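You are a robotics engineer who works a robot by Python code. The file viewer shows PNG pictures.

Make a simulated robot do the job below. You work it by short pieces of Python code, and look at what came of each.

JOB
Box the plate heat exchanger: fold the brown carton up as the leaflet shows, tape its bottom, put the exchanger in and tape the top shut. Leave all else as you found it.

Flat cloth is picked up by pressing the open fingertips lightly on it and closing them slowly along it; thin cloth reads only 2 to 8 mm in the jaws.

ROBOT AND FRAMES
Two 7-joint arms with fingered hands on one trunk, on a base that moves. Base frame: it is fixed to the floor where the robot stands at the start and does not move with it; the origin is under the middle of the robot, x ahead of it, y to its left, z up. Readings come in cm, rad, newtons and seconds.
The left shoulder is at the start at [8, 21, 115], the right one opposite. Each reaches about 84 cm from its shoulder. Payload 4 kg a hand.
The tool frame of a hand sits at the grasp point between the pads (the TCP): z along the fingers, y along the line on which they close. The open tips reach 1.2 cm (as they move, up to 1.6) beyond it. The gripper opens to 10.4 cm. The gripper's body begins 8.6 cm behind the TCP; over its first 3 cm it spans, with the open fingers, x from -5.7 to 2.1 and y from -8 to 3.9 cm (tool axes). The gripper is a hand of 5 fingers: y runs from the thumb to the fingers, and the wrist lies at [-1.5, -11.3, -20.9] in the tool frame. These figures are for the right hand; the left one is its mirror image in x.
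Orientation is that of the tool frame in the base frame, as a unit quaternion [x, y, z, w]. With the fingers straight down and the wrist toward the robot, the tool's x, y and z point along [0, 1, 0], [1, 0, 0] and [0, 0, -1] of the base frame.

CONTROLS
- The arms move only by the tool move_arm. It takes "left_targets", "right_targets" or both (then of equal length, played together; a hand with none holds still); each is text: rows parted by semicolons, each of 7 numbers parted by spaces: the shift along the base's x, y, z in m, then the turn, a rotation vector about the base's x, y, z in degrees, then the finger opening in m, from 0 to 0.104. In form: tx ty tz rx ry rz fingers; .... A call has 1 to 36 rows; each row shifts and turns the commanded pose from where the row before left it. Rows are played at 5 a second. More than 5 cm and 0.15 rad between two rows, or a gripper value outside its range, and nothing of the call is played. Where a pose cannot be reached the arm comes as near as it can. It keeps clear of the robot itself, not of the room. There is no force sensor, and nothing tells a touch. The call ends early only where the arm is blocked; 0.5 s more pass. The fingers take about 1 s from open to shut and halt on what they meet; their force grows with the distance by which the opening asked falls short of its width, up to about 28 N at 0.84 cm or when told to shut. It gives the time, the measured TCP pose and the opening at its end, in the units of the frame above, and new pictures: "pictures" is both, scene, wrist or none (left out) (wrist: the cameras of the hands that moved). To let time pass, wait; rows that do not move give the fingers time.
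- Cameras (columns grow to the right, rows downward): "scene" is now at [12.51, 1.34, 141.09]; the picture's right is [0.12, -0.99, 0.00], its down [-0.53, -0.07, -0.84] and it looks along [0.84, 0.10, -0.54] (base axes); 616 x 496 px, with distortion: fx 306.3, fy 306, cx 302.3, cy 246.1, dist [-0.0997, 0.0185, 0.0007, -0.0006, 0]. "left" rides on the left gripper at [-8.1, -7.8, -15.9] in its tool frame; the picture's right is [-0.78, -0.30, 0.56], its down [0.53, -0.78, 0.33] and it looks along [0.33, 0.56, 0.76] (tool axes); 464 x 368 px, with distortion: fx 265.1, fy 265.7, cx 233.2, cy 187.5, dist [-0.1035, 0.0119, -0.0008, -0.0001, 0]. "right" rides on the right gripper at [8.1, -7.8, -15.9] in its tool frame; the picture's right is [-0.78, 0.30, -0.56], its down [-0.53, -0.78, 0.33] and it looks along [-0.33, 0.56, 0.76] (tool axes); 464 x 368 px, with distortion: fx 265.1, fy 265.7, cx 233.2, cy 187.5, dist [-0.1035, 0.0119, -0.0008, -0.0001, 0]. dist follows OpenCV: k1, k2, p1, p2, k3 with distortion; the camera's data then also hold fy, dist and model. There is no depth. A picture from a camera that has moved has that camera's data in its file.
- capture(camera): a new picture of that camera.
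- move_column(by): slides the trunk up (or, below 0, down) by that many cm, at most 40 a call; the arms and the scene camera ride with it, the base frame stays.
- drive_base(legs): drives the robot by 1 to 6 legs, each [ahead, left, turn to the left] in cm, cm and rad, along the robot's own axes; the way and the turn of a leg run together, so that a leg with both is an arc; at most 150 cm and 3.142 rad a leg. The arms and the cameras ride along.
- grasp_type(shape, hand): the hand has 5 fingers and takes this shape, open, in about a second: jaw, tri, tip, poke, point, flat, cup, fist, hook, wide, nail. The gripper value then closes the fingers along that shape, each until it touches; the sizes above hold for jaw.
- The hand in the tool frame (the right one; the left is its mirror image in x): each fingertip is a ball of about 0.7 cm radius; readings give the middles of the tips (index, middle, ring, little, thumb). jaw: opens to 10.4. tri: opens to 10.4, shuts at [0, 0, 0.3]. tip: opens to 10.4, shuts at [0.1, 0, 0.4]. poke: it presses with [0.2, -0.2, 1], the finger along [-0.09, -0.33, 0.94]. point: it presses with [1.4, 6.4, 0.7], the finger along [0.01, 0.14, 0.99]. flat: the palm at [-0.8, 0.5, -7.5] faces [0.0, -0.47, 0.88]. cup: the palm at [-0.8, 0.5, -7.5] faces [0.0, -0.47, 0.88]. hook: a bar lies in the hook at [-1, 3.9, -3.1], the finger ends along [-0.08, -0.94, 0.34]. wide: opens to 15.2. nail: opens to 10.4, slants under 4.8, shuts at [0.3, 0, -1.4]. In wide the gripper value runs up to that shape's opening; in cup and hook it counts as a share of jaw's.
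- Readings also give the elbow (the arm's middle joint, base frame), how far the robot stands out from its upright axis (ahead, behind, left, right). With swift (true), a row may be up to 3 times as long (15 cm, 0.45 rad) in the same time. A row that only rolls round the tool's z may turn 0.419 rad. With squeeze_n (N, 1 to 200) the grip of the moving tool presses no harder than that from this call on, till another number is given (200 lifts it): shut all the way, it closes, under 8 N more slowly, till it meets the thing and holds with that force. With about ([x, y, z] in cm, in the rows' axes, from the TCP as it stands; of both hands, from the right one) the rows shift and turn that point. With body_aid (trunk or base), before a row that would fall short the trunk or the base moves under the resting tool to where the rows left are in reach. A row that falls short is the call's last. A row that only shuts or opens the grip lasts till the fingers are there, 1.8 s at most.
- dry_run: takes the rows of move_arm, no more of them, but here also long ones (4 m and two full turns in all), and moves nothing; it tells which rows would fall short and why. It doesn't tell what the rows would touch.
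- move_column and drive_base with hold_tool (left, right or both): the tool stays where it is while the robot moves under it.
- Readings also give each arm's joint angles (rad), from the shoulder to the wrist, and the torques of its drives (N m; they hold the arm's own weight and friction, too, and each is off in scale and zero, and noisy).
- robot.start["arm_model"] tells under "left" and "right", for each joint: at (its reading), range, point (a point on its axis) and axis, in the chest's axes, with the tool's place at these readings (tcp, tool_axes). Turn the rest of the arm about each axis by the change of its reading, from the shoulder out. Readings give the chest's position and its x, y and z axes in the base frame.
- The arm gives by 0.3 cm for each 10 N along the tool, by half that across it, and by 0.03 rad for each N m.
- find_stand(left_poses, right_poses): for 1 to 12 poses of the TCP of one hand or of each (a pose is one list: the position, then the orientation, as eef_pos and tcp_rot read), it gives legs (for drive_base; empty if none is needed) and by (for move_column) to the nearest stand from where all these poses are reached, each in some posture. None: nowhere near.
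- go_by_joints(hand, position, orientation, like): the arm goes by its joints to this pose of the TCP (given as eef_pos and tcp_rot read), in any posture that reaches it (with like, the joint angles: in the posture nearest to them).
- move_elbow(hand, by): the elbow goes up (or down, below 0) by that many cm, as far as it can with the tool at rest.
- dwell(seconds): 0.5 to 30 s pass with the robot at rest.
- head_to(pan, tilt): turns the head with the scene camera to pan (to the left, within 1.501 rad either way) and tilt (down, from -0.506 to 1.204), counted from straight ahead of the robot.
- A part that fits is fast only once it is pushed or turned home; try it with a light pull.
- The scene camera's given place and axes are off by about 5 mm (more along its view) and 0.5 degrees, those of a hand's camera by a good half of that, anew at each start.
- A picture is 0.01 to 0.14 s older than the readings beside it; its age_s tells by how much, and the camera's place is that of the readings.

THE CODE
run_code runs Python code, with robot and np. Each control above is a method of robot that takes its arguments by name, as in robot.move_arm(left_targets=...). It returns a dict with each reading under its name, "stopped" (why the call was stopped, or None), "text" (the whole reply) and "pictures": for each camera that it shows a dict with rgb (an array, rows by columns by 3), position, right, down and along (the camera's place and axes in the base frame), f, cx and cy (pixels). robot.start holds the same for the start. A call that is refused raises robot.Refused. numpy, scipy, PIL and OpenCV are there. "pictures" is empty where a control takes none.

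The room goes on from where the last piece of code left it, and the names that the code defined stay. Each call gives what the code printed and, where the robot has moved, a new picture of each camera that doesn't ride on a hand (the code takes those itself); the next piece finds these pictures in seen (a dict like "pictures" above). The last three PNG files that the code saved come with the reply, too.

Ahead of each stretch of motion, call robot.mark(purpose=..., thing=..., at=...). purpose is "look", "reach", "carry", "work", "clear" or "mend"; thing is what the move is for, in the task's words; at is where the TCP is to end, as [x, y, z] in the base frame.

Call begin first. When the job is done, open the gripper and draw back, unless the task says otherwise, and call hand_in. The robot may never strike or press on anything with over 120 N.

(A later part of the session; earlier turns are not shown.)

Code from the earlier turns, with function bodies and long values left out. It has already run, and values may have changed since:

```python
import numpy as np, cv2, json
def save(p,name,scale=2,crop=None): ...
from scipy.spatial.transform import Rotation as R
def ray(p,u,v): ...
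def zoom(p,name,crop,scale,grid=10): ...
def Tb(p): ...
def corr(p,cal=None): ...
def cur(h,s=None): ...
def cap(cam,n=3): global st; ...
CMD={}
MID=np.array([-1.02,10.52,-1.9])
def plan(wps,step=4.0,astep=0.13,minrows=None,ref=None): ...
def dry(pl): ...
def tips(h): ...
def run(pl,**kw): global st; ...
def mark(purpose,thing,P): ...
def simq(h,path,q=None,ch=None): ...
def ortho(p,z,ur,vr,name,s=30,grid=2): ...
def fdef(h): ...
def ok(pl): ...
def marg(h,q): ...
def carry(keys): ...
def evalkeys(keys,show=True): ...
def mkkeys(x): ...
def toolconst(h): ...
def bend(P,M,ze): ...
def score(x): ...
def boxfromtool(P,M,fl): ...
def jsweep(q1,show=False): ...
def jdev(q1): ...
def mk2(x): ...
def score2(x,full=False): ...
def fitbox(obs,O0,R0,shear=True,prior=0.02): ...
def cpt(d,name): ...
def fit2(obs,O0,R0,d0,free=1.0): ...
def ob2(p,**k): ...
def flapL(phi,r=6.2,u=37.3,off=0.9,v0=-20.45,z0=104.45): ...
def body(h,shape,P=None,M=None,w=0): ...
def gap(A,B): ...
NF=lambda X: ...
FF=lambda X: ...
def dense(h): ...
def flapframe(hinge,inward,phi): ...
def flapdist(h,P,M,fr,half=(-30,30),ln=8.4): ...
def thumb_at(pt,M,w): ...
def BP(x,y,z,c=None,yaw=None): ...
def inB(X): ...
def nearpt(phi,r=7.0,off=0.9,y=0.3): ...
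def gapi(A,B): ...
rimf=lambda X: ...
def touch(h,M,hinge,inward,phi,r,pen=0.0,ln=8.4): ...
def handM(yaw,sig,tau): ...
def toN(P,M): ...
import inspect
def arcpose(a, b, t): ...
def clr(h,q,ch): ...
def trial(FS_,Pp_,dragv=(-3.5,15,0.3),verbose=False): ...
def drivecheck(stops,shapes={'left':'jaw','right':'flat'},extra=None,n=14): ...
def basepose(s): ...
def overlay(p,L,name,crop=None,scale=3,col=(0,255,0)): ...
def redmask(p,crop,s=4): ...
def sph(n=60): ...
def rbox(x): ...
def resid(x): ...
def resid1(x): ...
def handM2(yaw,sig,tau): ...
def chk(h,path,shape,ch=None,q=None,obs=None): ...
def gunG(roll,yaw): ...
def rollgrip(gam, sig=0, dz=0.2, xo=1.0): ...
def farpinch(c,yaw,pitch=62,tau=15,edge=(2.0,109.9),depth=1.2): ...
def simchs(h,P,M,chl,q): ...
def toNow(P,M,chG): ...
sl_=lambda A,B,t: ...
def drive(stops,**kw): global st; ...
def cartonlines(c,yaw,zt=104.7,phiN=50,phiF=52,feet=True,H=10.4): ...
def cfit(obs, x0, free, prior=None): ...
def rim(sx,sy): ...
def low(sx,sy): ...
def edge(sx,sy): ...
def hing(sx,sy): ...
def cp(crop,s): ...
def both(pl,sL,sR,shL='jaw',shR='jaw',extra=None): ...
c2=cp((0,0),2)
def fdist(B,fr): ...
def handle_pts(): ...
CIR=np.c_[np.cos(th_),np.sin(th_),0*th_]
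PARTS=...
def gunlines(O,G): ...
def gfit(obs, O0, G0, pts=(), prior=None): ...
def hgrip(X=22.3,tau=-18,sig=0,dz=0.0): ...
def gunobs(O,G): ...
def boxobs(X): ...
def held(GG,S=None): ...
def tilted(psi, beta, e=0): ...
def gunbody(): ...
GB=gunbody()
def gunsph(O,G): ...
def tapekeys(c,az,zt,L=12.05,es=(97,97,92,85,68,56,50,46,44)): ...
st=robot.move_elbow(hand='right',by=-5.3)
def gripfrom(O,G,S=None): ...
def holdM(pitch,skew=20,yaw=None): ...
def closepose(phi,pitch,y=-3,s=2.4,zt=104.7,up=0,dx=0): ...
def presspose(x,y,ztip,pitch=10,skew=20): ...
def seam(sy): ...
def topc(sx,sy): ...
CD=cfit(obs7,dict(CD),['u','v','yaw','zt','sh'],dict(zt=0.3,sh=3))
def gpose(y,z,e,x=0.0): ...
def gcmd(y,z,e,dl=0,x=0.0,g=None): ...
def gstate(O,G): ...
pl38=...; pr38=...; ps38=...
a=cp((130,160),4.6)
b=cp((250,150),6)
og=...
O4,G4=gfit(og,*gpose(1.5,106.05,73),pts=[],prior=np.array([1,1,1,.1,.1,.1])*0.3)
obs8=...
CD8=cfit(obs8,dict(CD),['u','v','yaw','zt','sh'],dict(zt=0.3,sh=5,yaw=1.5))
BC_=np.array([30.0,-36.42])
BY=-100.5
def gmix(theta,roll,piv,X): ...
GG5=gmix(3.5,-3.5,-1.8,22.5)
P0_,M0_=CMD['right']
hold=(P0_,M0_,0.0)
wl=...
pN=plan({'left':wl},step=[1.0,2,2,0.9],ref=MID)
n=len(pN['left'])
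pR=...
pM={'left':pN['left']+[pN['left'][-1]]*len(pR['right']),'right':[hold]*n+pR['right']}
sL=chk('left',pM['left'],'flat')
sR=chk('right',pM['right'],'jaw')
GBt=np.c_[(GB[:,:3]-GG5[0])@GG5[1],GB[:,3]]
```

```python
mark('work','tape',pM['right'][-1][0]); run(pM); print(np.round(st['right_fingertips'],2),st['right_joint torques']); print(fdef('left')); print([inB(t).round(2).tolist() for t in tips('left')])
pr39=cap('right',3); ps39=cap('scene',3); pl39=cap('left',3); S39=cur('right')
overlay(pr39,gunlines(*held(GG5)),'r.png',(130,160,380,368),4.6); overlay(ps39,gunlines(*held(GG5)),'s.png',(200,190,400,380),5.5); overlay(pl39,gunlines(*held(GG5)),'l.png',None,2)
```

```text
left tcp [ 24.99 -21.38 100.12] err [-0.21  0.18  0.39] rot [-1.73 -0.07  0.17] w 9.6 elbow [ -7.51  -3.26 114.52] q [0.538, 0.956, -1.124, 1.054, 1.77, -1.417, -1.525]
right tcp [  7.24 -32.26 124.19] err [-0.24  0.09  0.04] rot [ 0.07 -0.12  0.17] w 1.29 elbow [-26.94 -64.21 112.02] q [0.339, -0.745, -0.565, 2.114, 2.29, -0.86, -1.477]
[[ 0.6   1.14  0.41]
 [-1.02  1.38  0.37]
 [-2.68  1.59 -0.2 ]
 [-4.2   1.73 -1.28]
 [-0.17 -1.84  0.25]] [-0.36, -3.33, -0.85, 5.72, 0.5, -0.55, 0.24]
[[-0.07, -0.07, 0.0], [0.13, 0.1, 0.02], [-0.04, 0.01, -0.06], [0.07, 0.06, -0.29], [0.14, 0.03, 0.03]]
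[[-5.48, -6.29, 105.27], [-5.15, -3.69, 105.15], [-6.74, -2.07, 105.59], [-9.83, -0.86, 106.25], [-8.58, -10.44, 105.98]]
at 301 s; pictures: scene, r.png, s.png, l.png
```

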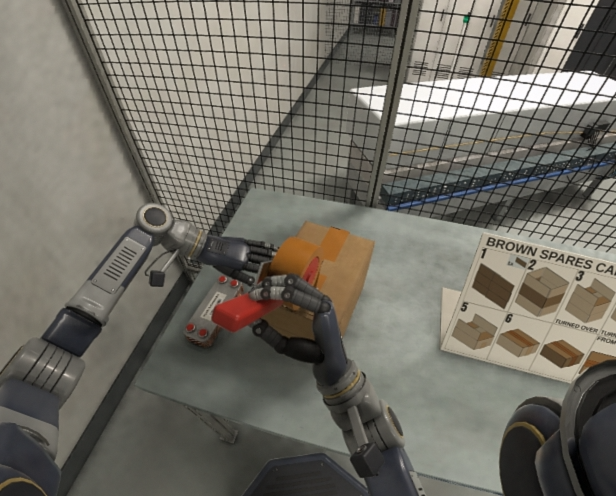

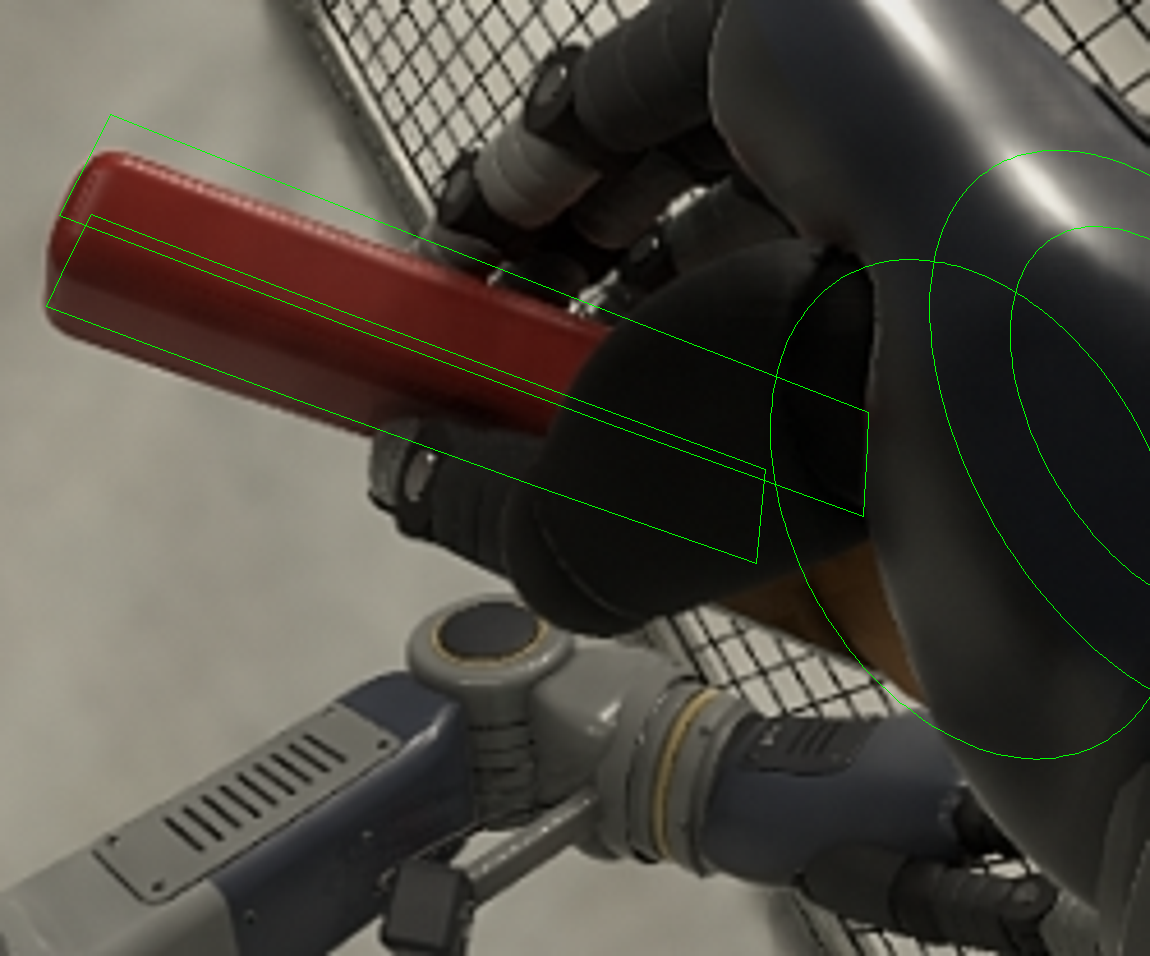

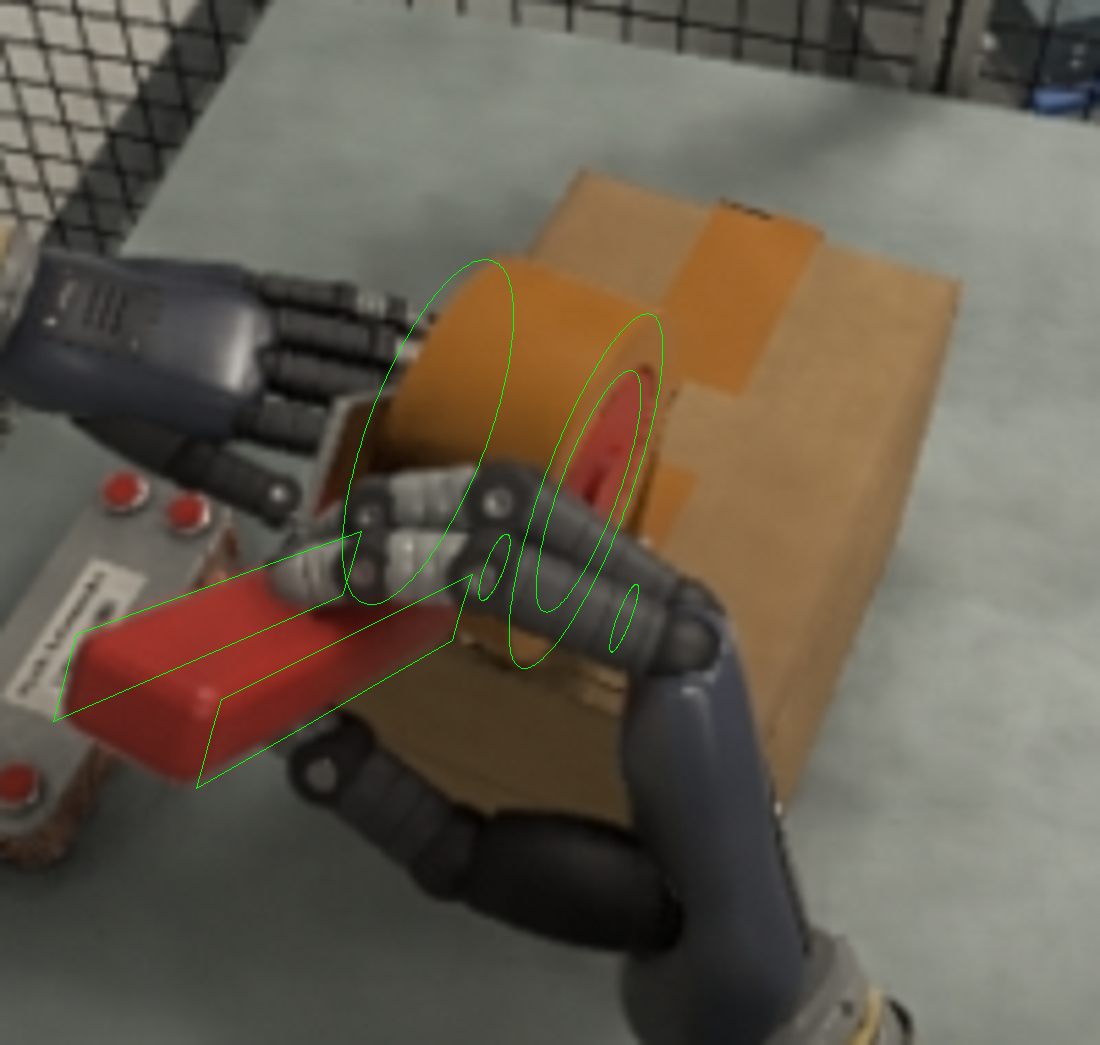

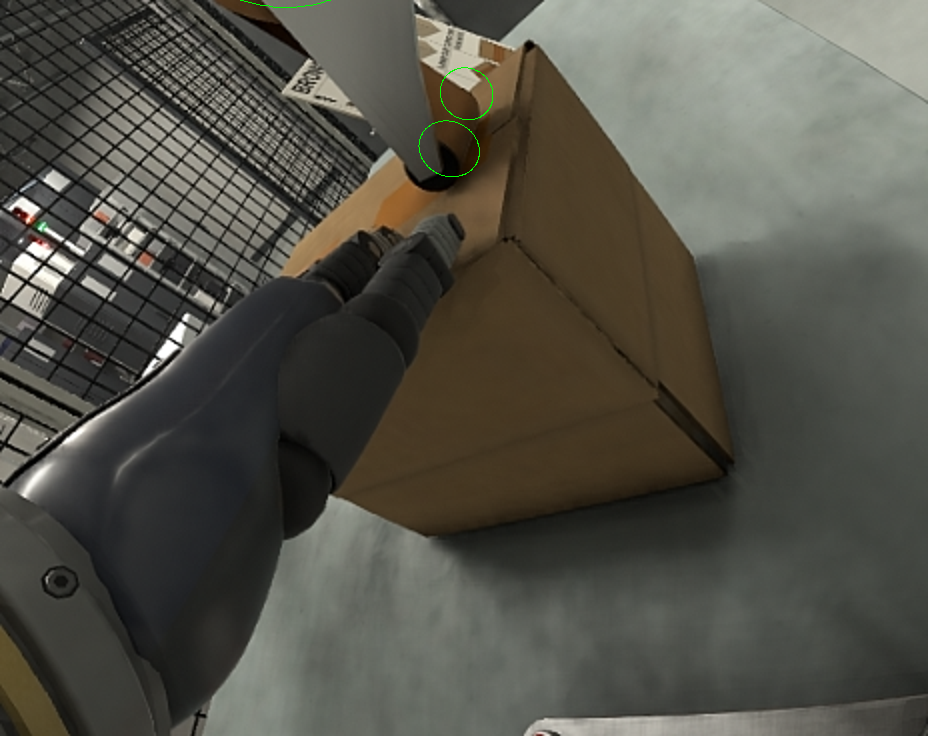

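```python
zoom(pl39,'l.png',(130,0,290,130),7.5,10); ortho(ps39,104.8,(14,46),(-50,-22),'s.png',30,2); zoom(pr39,'r.png',(130,160,380,368),4.6,20)
```

```text
at 301 s; pictures: l.png, s.png, r.png
```

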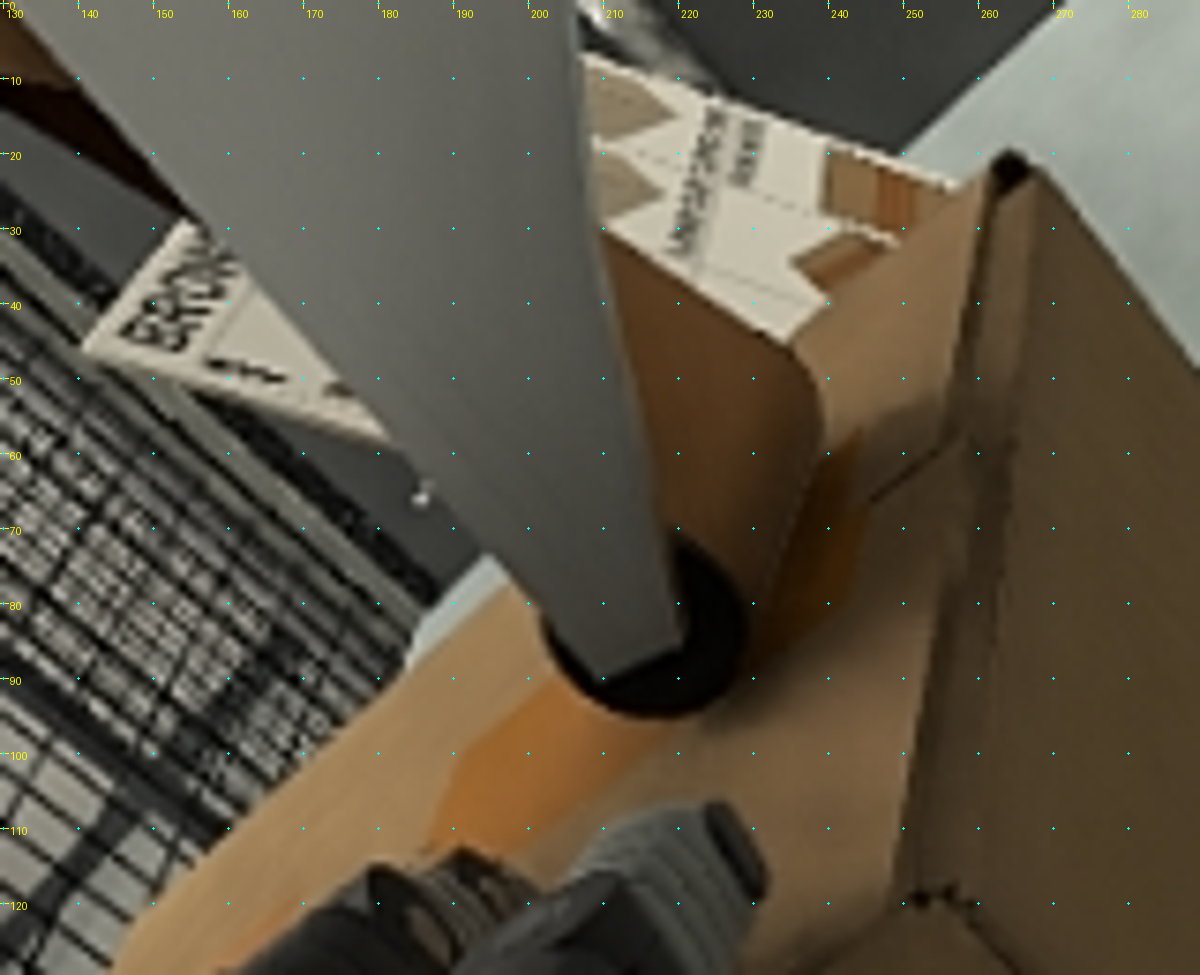

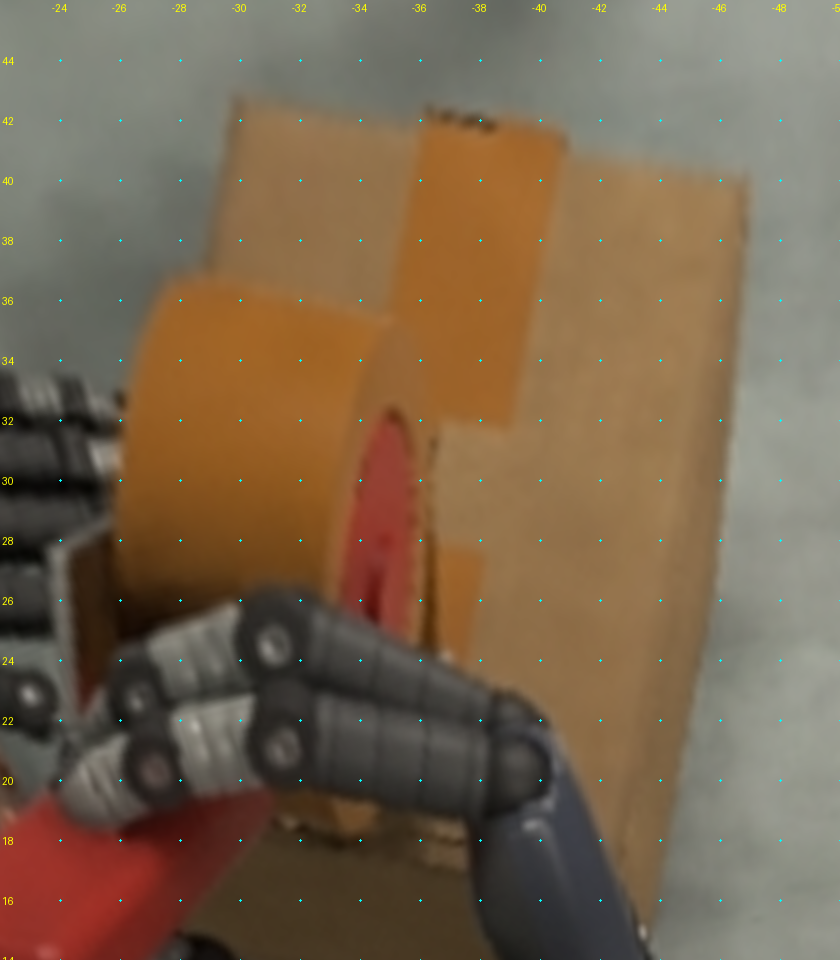

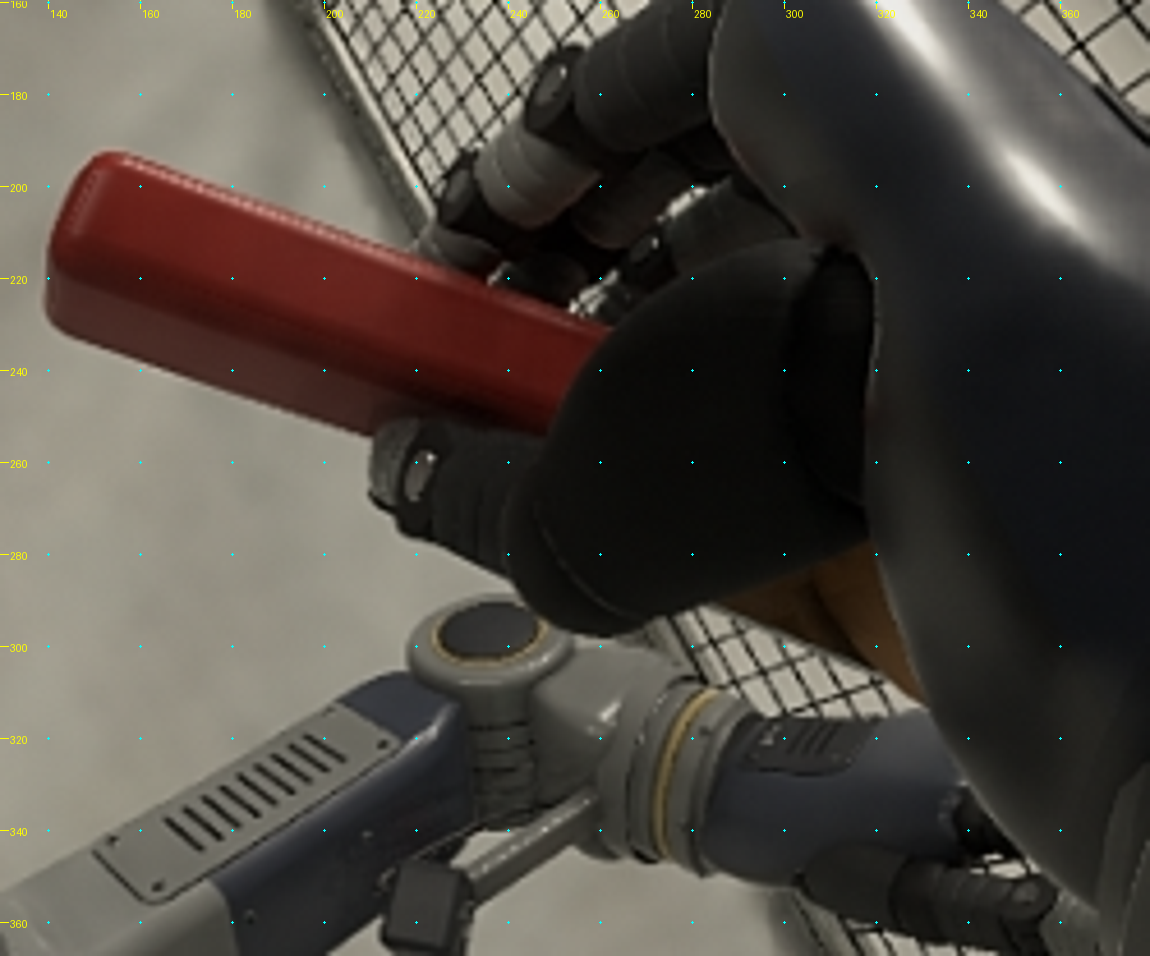

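```python
a=cp((130,160),4.6); c3=cp((130,0),7.5)
PARTS['rend']=CIR*1.25+[0,0,2.5]
og=[(pr39,'handle',[a(*x) for x in ((112,152),(250,197),(420,258),(610,327),(68,200),(46,300),(200,380),(370,434))]),
    (pr39,'roll',[a(*x) for x in ((818,600),(860,655),(915,697))]),
    (pl39,'rend',[c3(*x) for x in ((542,620),(580,690),(660,717),(735,680),(748,620),(715,560))]),
    (pl39,'roller',[c3(*x) for x in ((824,420),(790,540))])]
O5,G5=gfit(og,*gpose(-8.6,106.05,50),pts=[],prior=np.array([1,1,1,.1,.1,.1])*0.3)
gstate(O5,G5); GG6=gripfrom(O5,G5)
b=cp((200,190),5.5)
obs9=[(ps39,*b(583,170),topc(-1,1)),(ps39,*b(963,285),topc(1,1)),(pl39,*c2(531,43),topc(1,-1)),(pl39,*c2(510,238),topc(-1,-1)),(pl39,*c3(945,445),seam(-1)),(pl39,*c2(658,391),low(-1,-1)),(pl39,*c2(634,176),low(1,-1))]
CD9=cfit(obs9,dict(CD8),['u','v','yaw','zt','sh'],dict(zt=0.3,sh=5,yaw=1.5))
overlay(pl39,gunlines(O5,G5)+cartonlines(BC_,BY,104.7,90,90),'l.png',(130,0,400,260),4)
# plate outline in the gun frame
def onG(p,px,py,O,G,Z):
    q=corr(p); o=Tb(q['position']); d=Tb(np.array(q['position'])+ray(q,px,py))-o; t=(Z-(o-O)@G[:,2])/(d@G[:,2]); return G.T@(o+t*d-O)
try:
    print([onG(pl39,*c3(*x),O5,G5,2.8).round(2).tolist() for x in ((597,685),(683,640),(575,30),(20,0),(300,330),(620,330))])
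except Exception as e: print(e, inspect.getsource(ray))
```

```text
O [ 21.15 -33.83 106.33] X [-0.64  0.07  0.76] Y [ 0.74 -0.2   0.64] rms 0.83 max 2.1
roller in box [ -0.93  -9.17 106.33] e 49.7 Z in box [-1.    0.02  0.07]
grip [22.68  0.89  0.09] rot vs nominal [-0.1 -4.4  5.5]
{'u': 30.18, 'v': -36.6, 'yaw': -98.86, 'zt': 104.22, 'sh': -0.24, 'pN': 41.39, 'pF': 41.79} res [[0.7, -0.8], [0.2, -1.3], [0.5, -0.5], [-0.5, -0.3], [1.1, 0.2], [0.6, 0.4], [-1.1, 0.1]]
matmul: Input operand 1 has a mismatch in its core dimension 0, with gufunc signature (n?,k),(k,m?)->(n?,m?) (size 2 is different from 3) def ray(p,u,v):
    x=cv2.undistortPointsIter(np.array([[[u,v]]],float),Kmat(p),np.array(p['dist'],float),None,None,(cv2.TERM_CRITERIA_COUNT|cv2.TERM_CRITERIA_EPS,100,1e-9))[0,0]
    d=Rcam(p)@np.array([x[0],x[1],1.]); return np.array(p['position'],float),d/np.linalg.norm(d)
at 301 s; pictures: l.png
```

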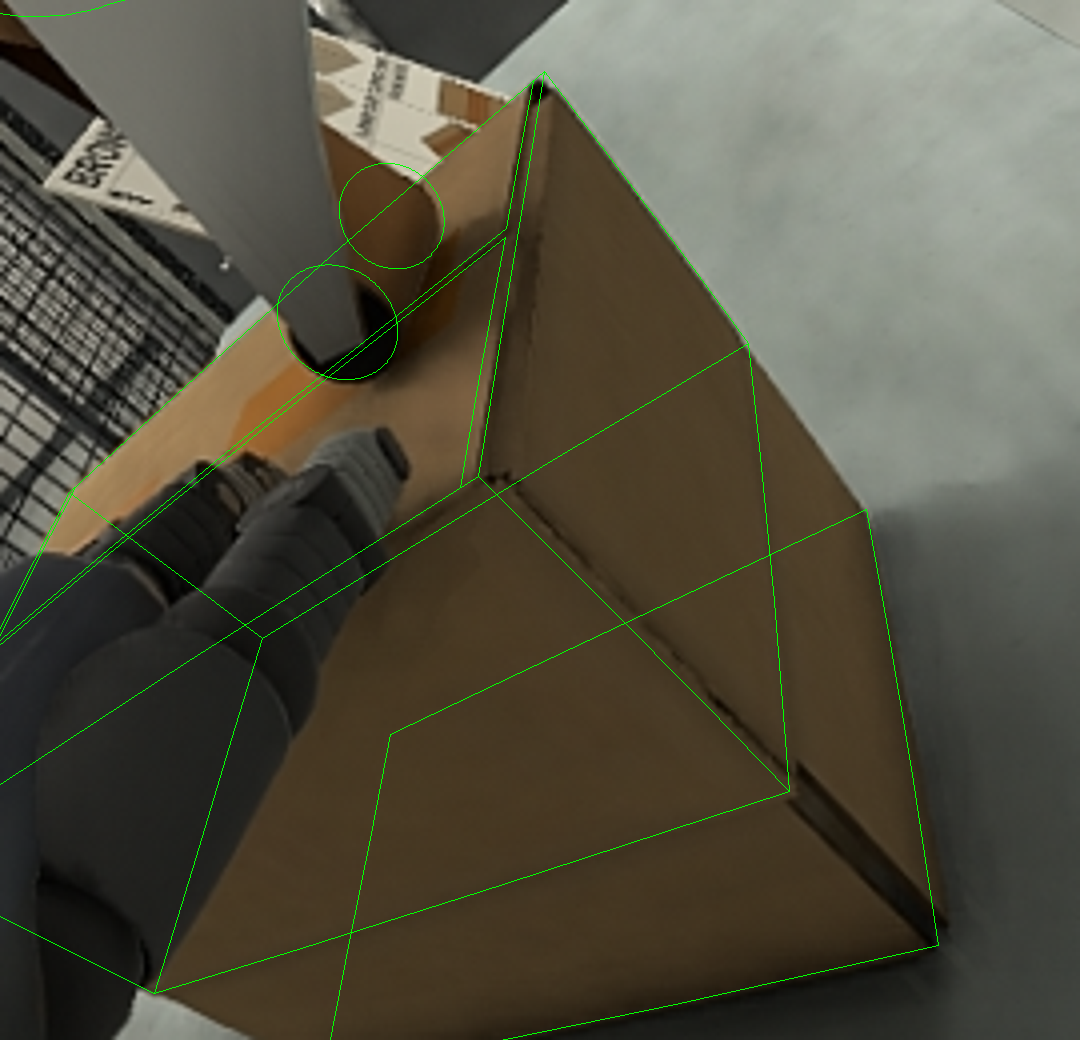

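```python
def gth(theta,roll=-1.0,piv=-3.5,X=22.6): return gmix(theta,roll,piv,X)
for ew in (40,32,24):
    path=[gcmd(-11.8,106.05,47,g=gth(5.5)),gcmd(-13.0,105.7,(47+ew)/2,g=gth(-12)),gcmd(-13.45,104.0,ew,g=gth(-21)),gcmd(-13.45,99.8,ew,g=gth(-21))]
    p=plan({'right':path},step=1.5,astep=0.07); s=simq('right',p['right']); Q=np.array([x[0] for x in s])
    O_,G_=gpose(-13.45,99.8,ew)
    print(ew,'marg %.2f'%min(marg('right',q) for q in Q),'e %.2f'%max(x[1] for x in s),Q[-1].round(2),'elb',s[-1][2].round(0),'wrist',s[-1][3].round(0),'butt',(O_+G_@[29.4,-.5,0]).round(0),'lowz',min((lambda B:(B[:,2]-B[:,3]).min())(body('right','jaw',*x)) for x in p['right']).round(1))
    dry(p)
```

```text
40 marg 0.30 e 0.02 [ 0.27 -0.65 -0.41  1.85  2.17 -1.34 -1.97] elb [-25. -65. 110.] wrist [  1. -51. 102.] butt [ -6. -30. 118.] lowz 97.4
dry [16] every row is in reach
right fingertips at the last pose, as now bent (base frame): [[60.5, 7.5, 116.1], [62.0, 8.1, 116.0], [63.7, 8.3, 115.7], [65.6, 7.9, 115.6], [60.6, 7.5, 113.0]]
32 marg 0.30 e 0.02 [ 0.25 -0.63 -0.4   1.78  2.12 -1.42 -2.11] elb [-24. -66. 110.] wrist [  0. -51. 101.] butt [ -8. -29. 115.] lowz 95.7
dry [18] every row is in reach
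right fingertips at the last pose, as now bent (base frame): [[58.4, 7.1, 113.5], [59.9, 7.8, 113.6], [61.7, 7.9, 113.6], [63.5, 7.6, 113.7], [58.9, 7.2, 110.5]]
24 marg 0.30 e 0.02 [ 0.24 -0.6  -0.39  1.71  2.07 -1.49 -2.25] elb [-24. -66. 109.] wrist [  0. -51.  99.] butt [-10. -29. 111.] lowz 93.9
dry [20] every row is in reach
right fingertips at the last pose, as now bent (base frame): [[56.7, 6.8, 110.7], [58.2, 7.4, 111.0], [59.9, 7.6, 111.3], [61.7, 7.3, 111.6], [57.6, 7.0, 107.8]]
at 301 s; pictures: scene
```

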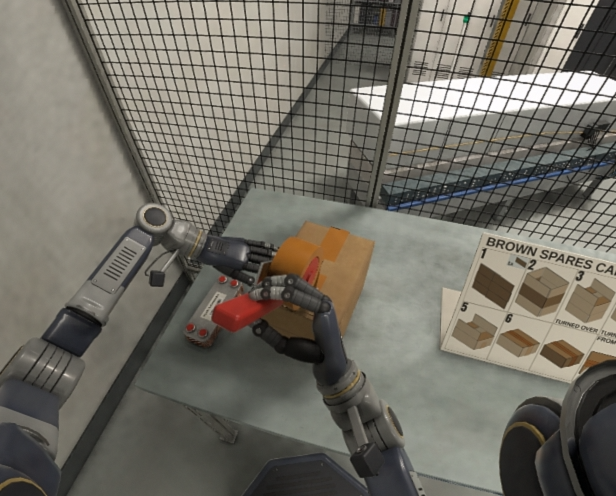

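```python
path=[gcmd(-11.6,106.05,46,x=0.2,g=gth(5.5)),gcmd(-12.2,106.0,40,x=0.2,g=gth(-3)),gcmd(-12.7,105.85,35,x=0.2,g=gth(-14))]
pM=plan({'right':path},step=1.3,astep=0.085)
def gunlook(n=2):
    global prX,psX,plX,SX
    prX=cap('right',n); psX=cap('scene',n); plX=cap('left',n); SX=cur('right'); print(np.round(st['right_fingertips'],2).tolist(),st['right_joint torques'])
if ok(pM):
    mark('work','tape',pM['right'][-1][0]); run(pM); gunlook()
    overlay(prX,gunlines(*held(gth(-14))),'r.png',(100,130,380,368),4); overlay(plX,gunlines(*held(gth(-14))),'l.png',(130,0,400,260),4); save(psX,'s.png',4,(200,200,420,420))
```

```text
dry [11] every row is in reach
right fingertips at the last pose, as now bent (base frame): [[60.1, 7.2, 120.6], [61.6, 7.9, 120.5], [63.3, 8.0, 120.2], [65.1, 7.7, 119.9], [60.1, 7.3, 117.5]]
right tcp [ -0.58 -30.87 119.38] err [-0.18  0.22  0.08] rot [-0.05 -0.01 -0.03] w 1.29 elbow [-26.04 -65.94 111.45] q [0.25, -0.717, -0.45, 2.011, 2.136, -1.241, -1.888]
[[0.37, 1.54, 0.37], [-1.14, 1.17, 0.24], [-2.68, 0.89, -0.33], [-4.16, 1.2, -1.24], [0.37, -1.61, 0.29]] [-0.5, -2.75, -0.95, 7.16, 0.91, -0.85, 0.04]
at 304 s; pictures: scene, r.png, l.png, s.png
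```

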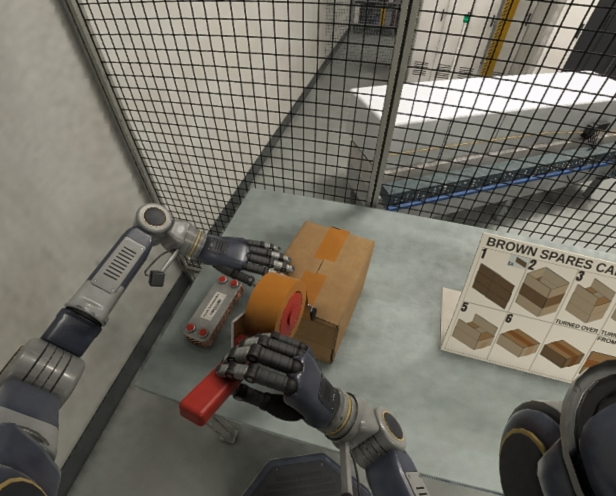

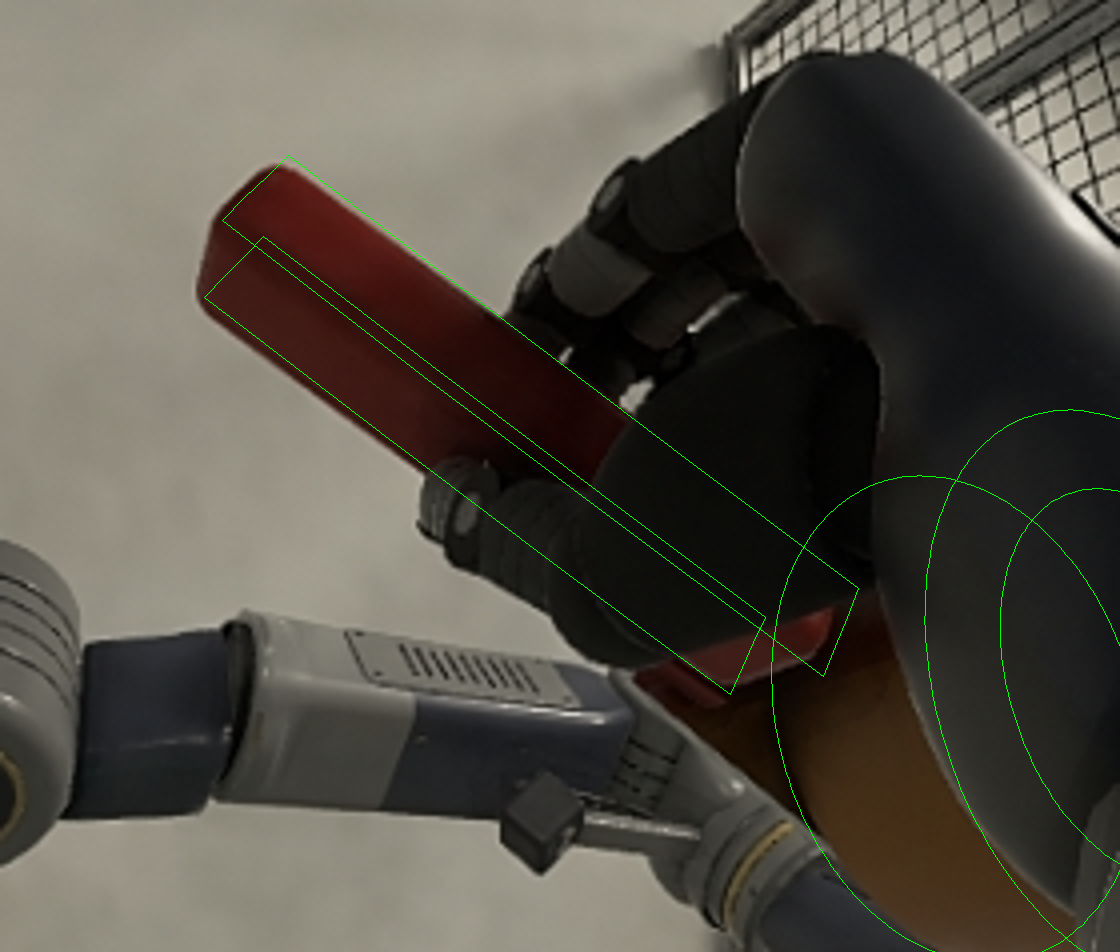

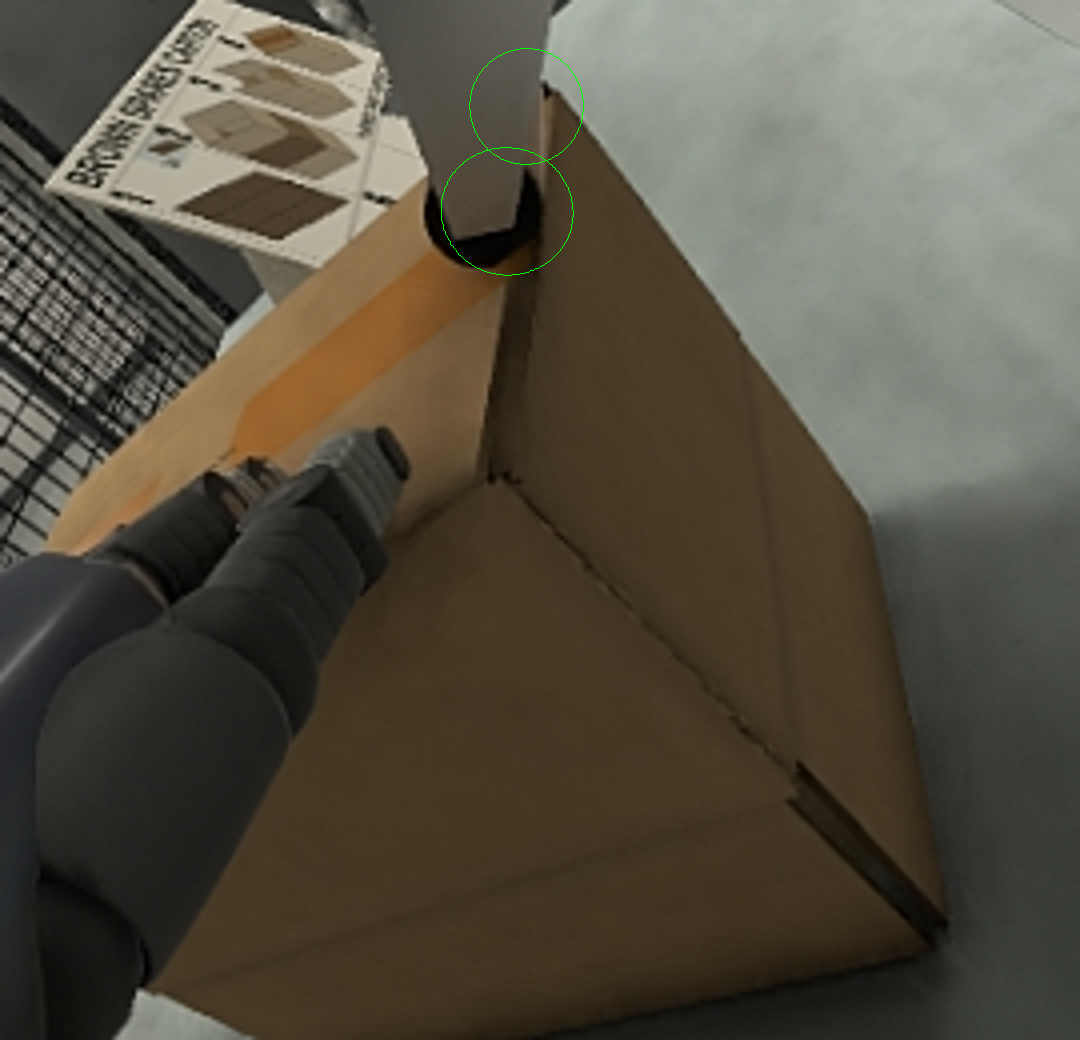

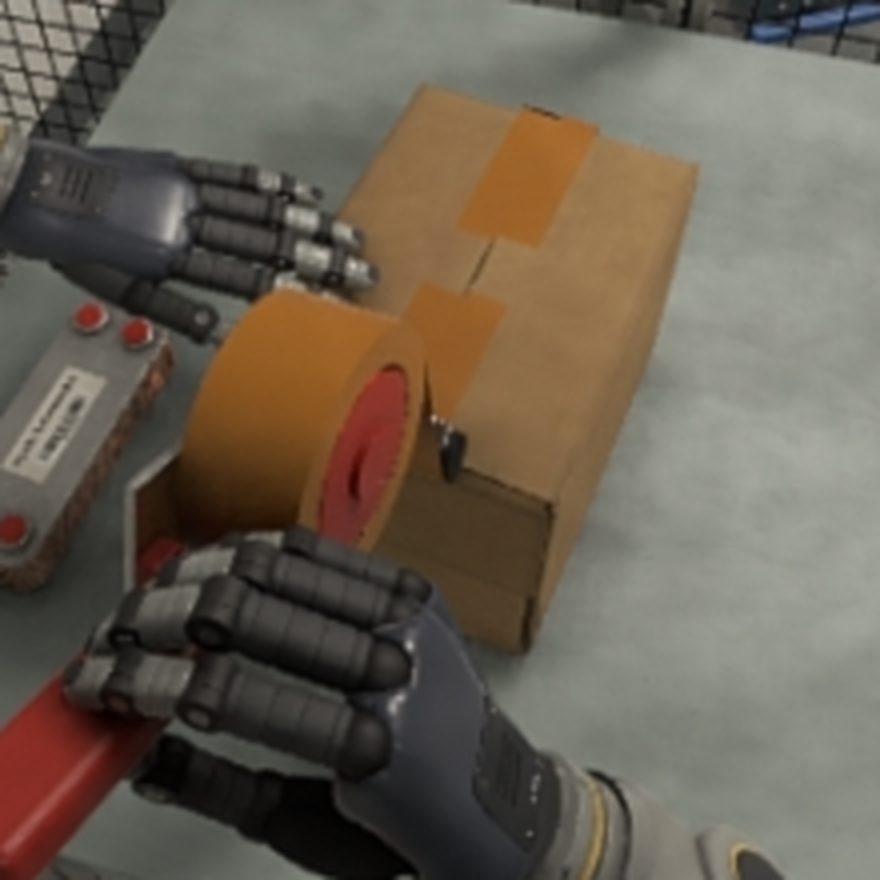

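```python
path=[gcmd(-13.25,105.3,32,x=0.3,g=gth(-17,X=22.8)),gcmd(-13.45,104.2,30,x=0.3,g=gth(-21,X=22.8)),gcmd(-13.45,103.0,29,x=0.3,g=gth(-23,X=22.8))]
pM=plan({'right':path},step=0.9,astep=0.06)
if ok(pM):
    mark('work','tape',pM['right'][-1][0]); run(pM); gunlook()
    overlay(prX,gunlines(*held(gth(-23,X=22.8))),'r.png',(100,130,380,368),4); overlay(plX,gunlines(*held(gth(-23,X=22.8))),'l.png',(130,0,400,260),4); save(psX,'s.png',4,(200,200,420,420))
```

```text
dry [8] every row is in reach
right fingertips at the last pose, as now bent (base frame): [[57.8, 6.7, 116.1], [59.3, 7.3, 115.8], [60.9, 7.4, 115.6], [62.7, 7.1, 115.9], [57.9, 6.6, 113.0]]
right tcp [ -2.66 -30.7  114.66] err [-0.04  0.08  0.08] rot [0.08 0.5  0.45] w 1.37 elbow [-24.95 -66.03 110.29] q [0.229, -0.663, -0.396, 1.894, 2.066, -1.408, -2.103]
[[0.37, 1.54, 0.37], [-1.09, 1.19, 0.21], [-2.78, 1.02, -0.19], [-4.16, 1.2, -1.24], [0.34, -1.67, 0.26]] [-0.59, -3.19, -1.24, 7.97, 1.2, -0.88, -0.11]
at 306 s; pictures: scene, r.png, l.png, s.png
```

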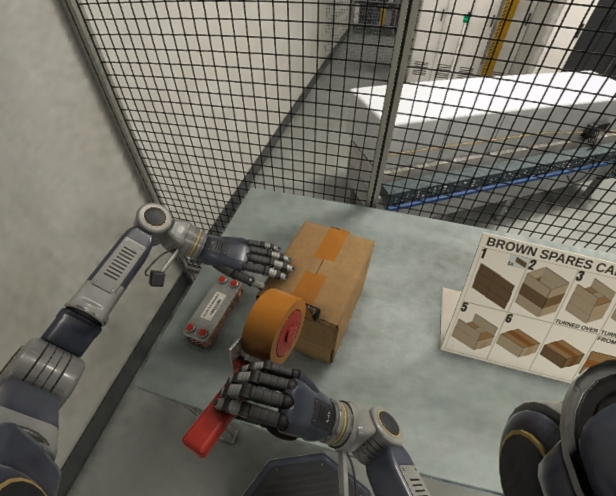

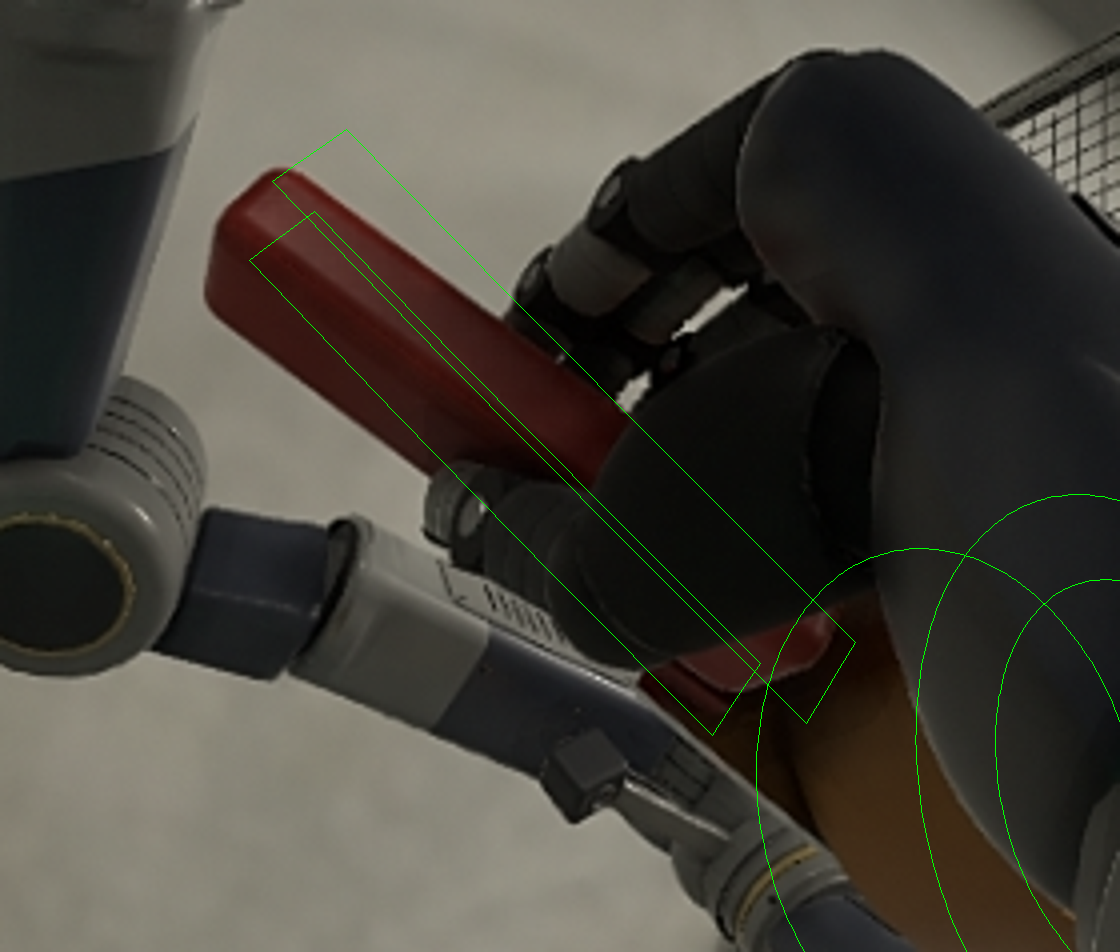

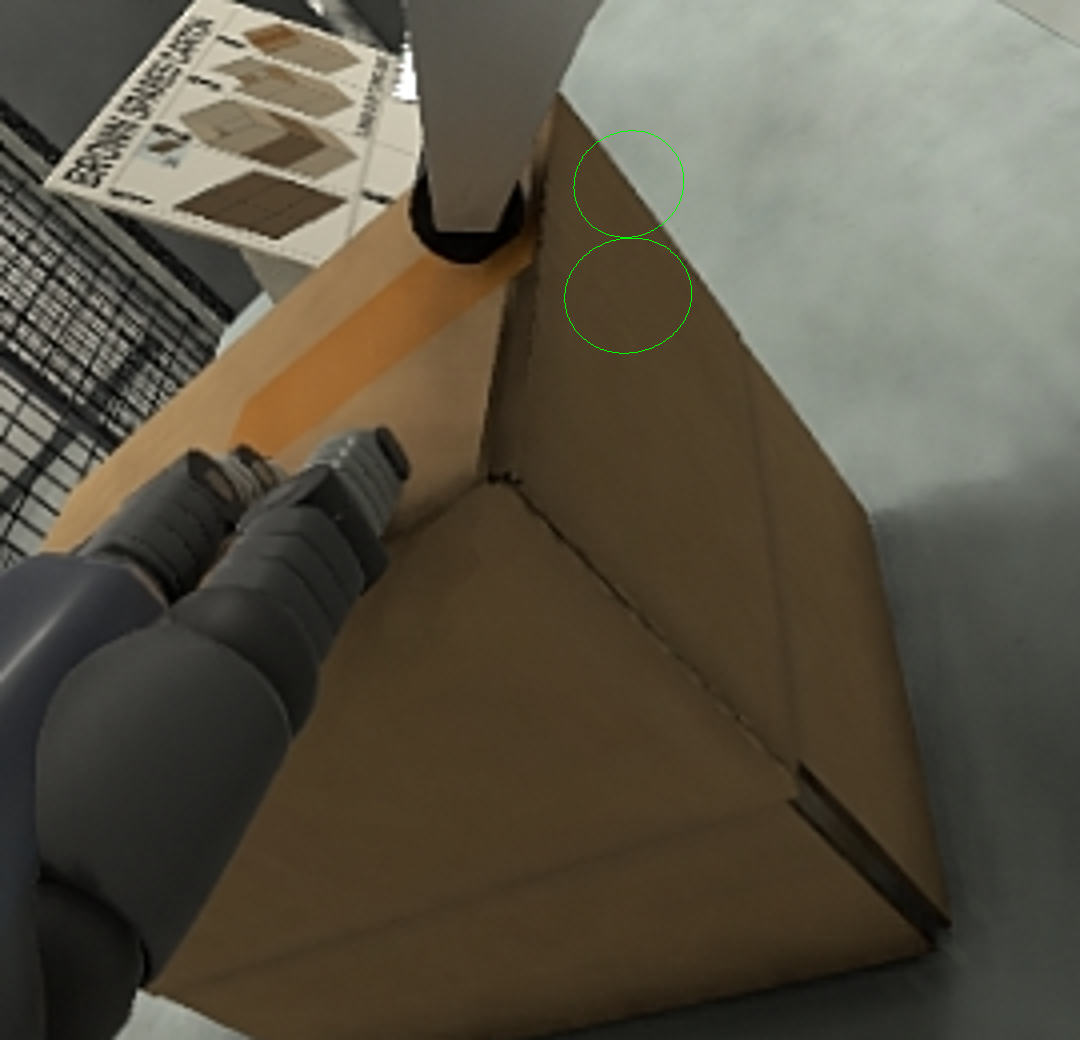

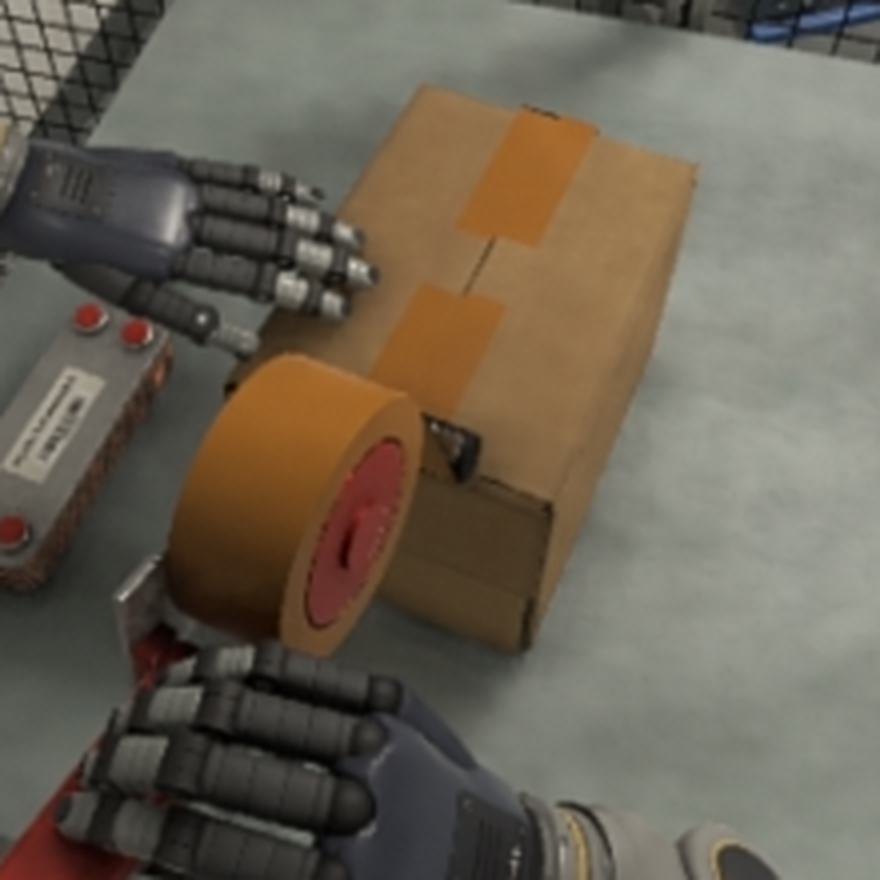

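```python
a=cp((100,130),4); c3=cp((130,0),4); b=cp((200,200),4)
og=[(prX,'handle',[a(*x) for x in ((283,168),(400,243),(510,327),(625,412),(240,195),(206,290),(310,382),(428,472))]),
    (prX,'roll',[a(*x) for x in ((780,740),(800,800),(822,840))]),
    (plX,'rend',[c3(*x) for x in ((411,205),(428,248),(470,263),(510,243),(523,205))]),
    (psX,'roll',[b(*x) for x in ((170,560),(210,420),(285,355),(405,395),(420,470),(385,590),(310,655))]),
    (psX,'hub',[b(*x) for x in ((397,440),(400,500),(365,585),(315,625),(315,545),(355,465))])]
O6,G6=gfit(og,*held(gth(-14,X=22.8)),pts=[],prior=np.array([1,1,1,.1,.1,.1])*0.3)
gstate(O6,G6); GG7=gripfrom(O6,G6)
overlay(plX,gunlines(O6,G6),'l.png',(130,0,400,260),4); overlay(psX,gunlines(O6,G6),'s.png',(200,250,380,450),5)
```

```text
O [ 17.98 -35.21 106.22] X [-0.92  0.19  0.33] Y [ 0.34 -0.    0.94] rms 1.55 max 3.5
roller in box [  1.   -12.04 106.22] e 19.4 Z in box [-1.   -0.   -0.06]
grip [22.72  0.96  0.25] rot vs nominal [ -4.   -2.6 -12.8]
at 306 s; pictures: l.png, s.png
```

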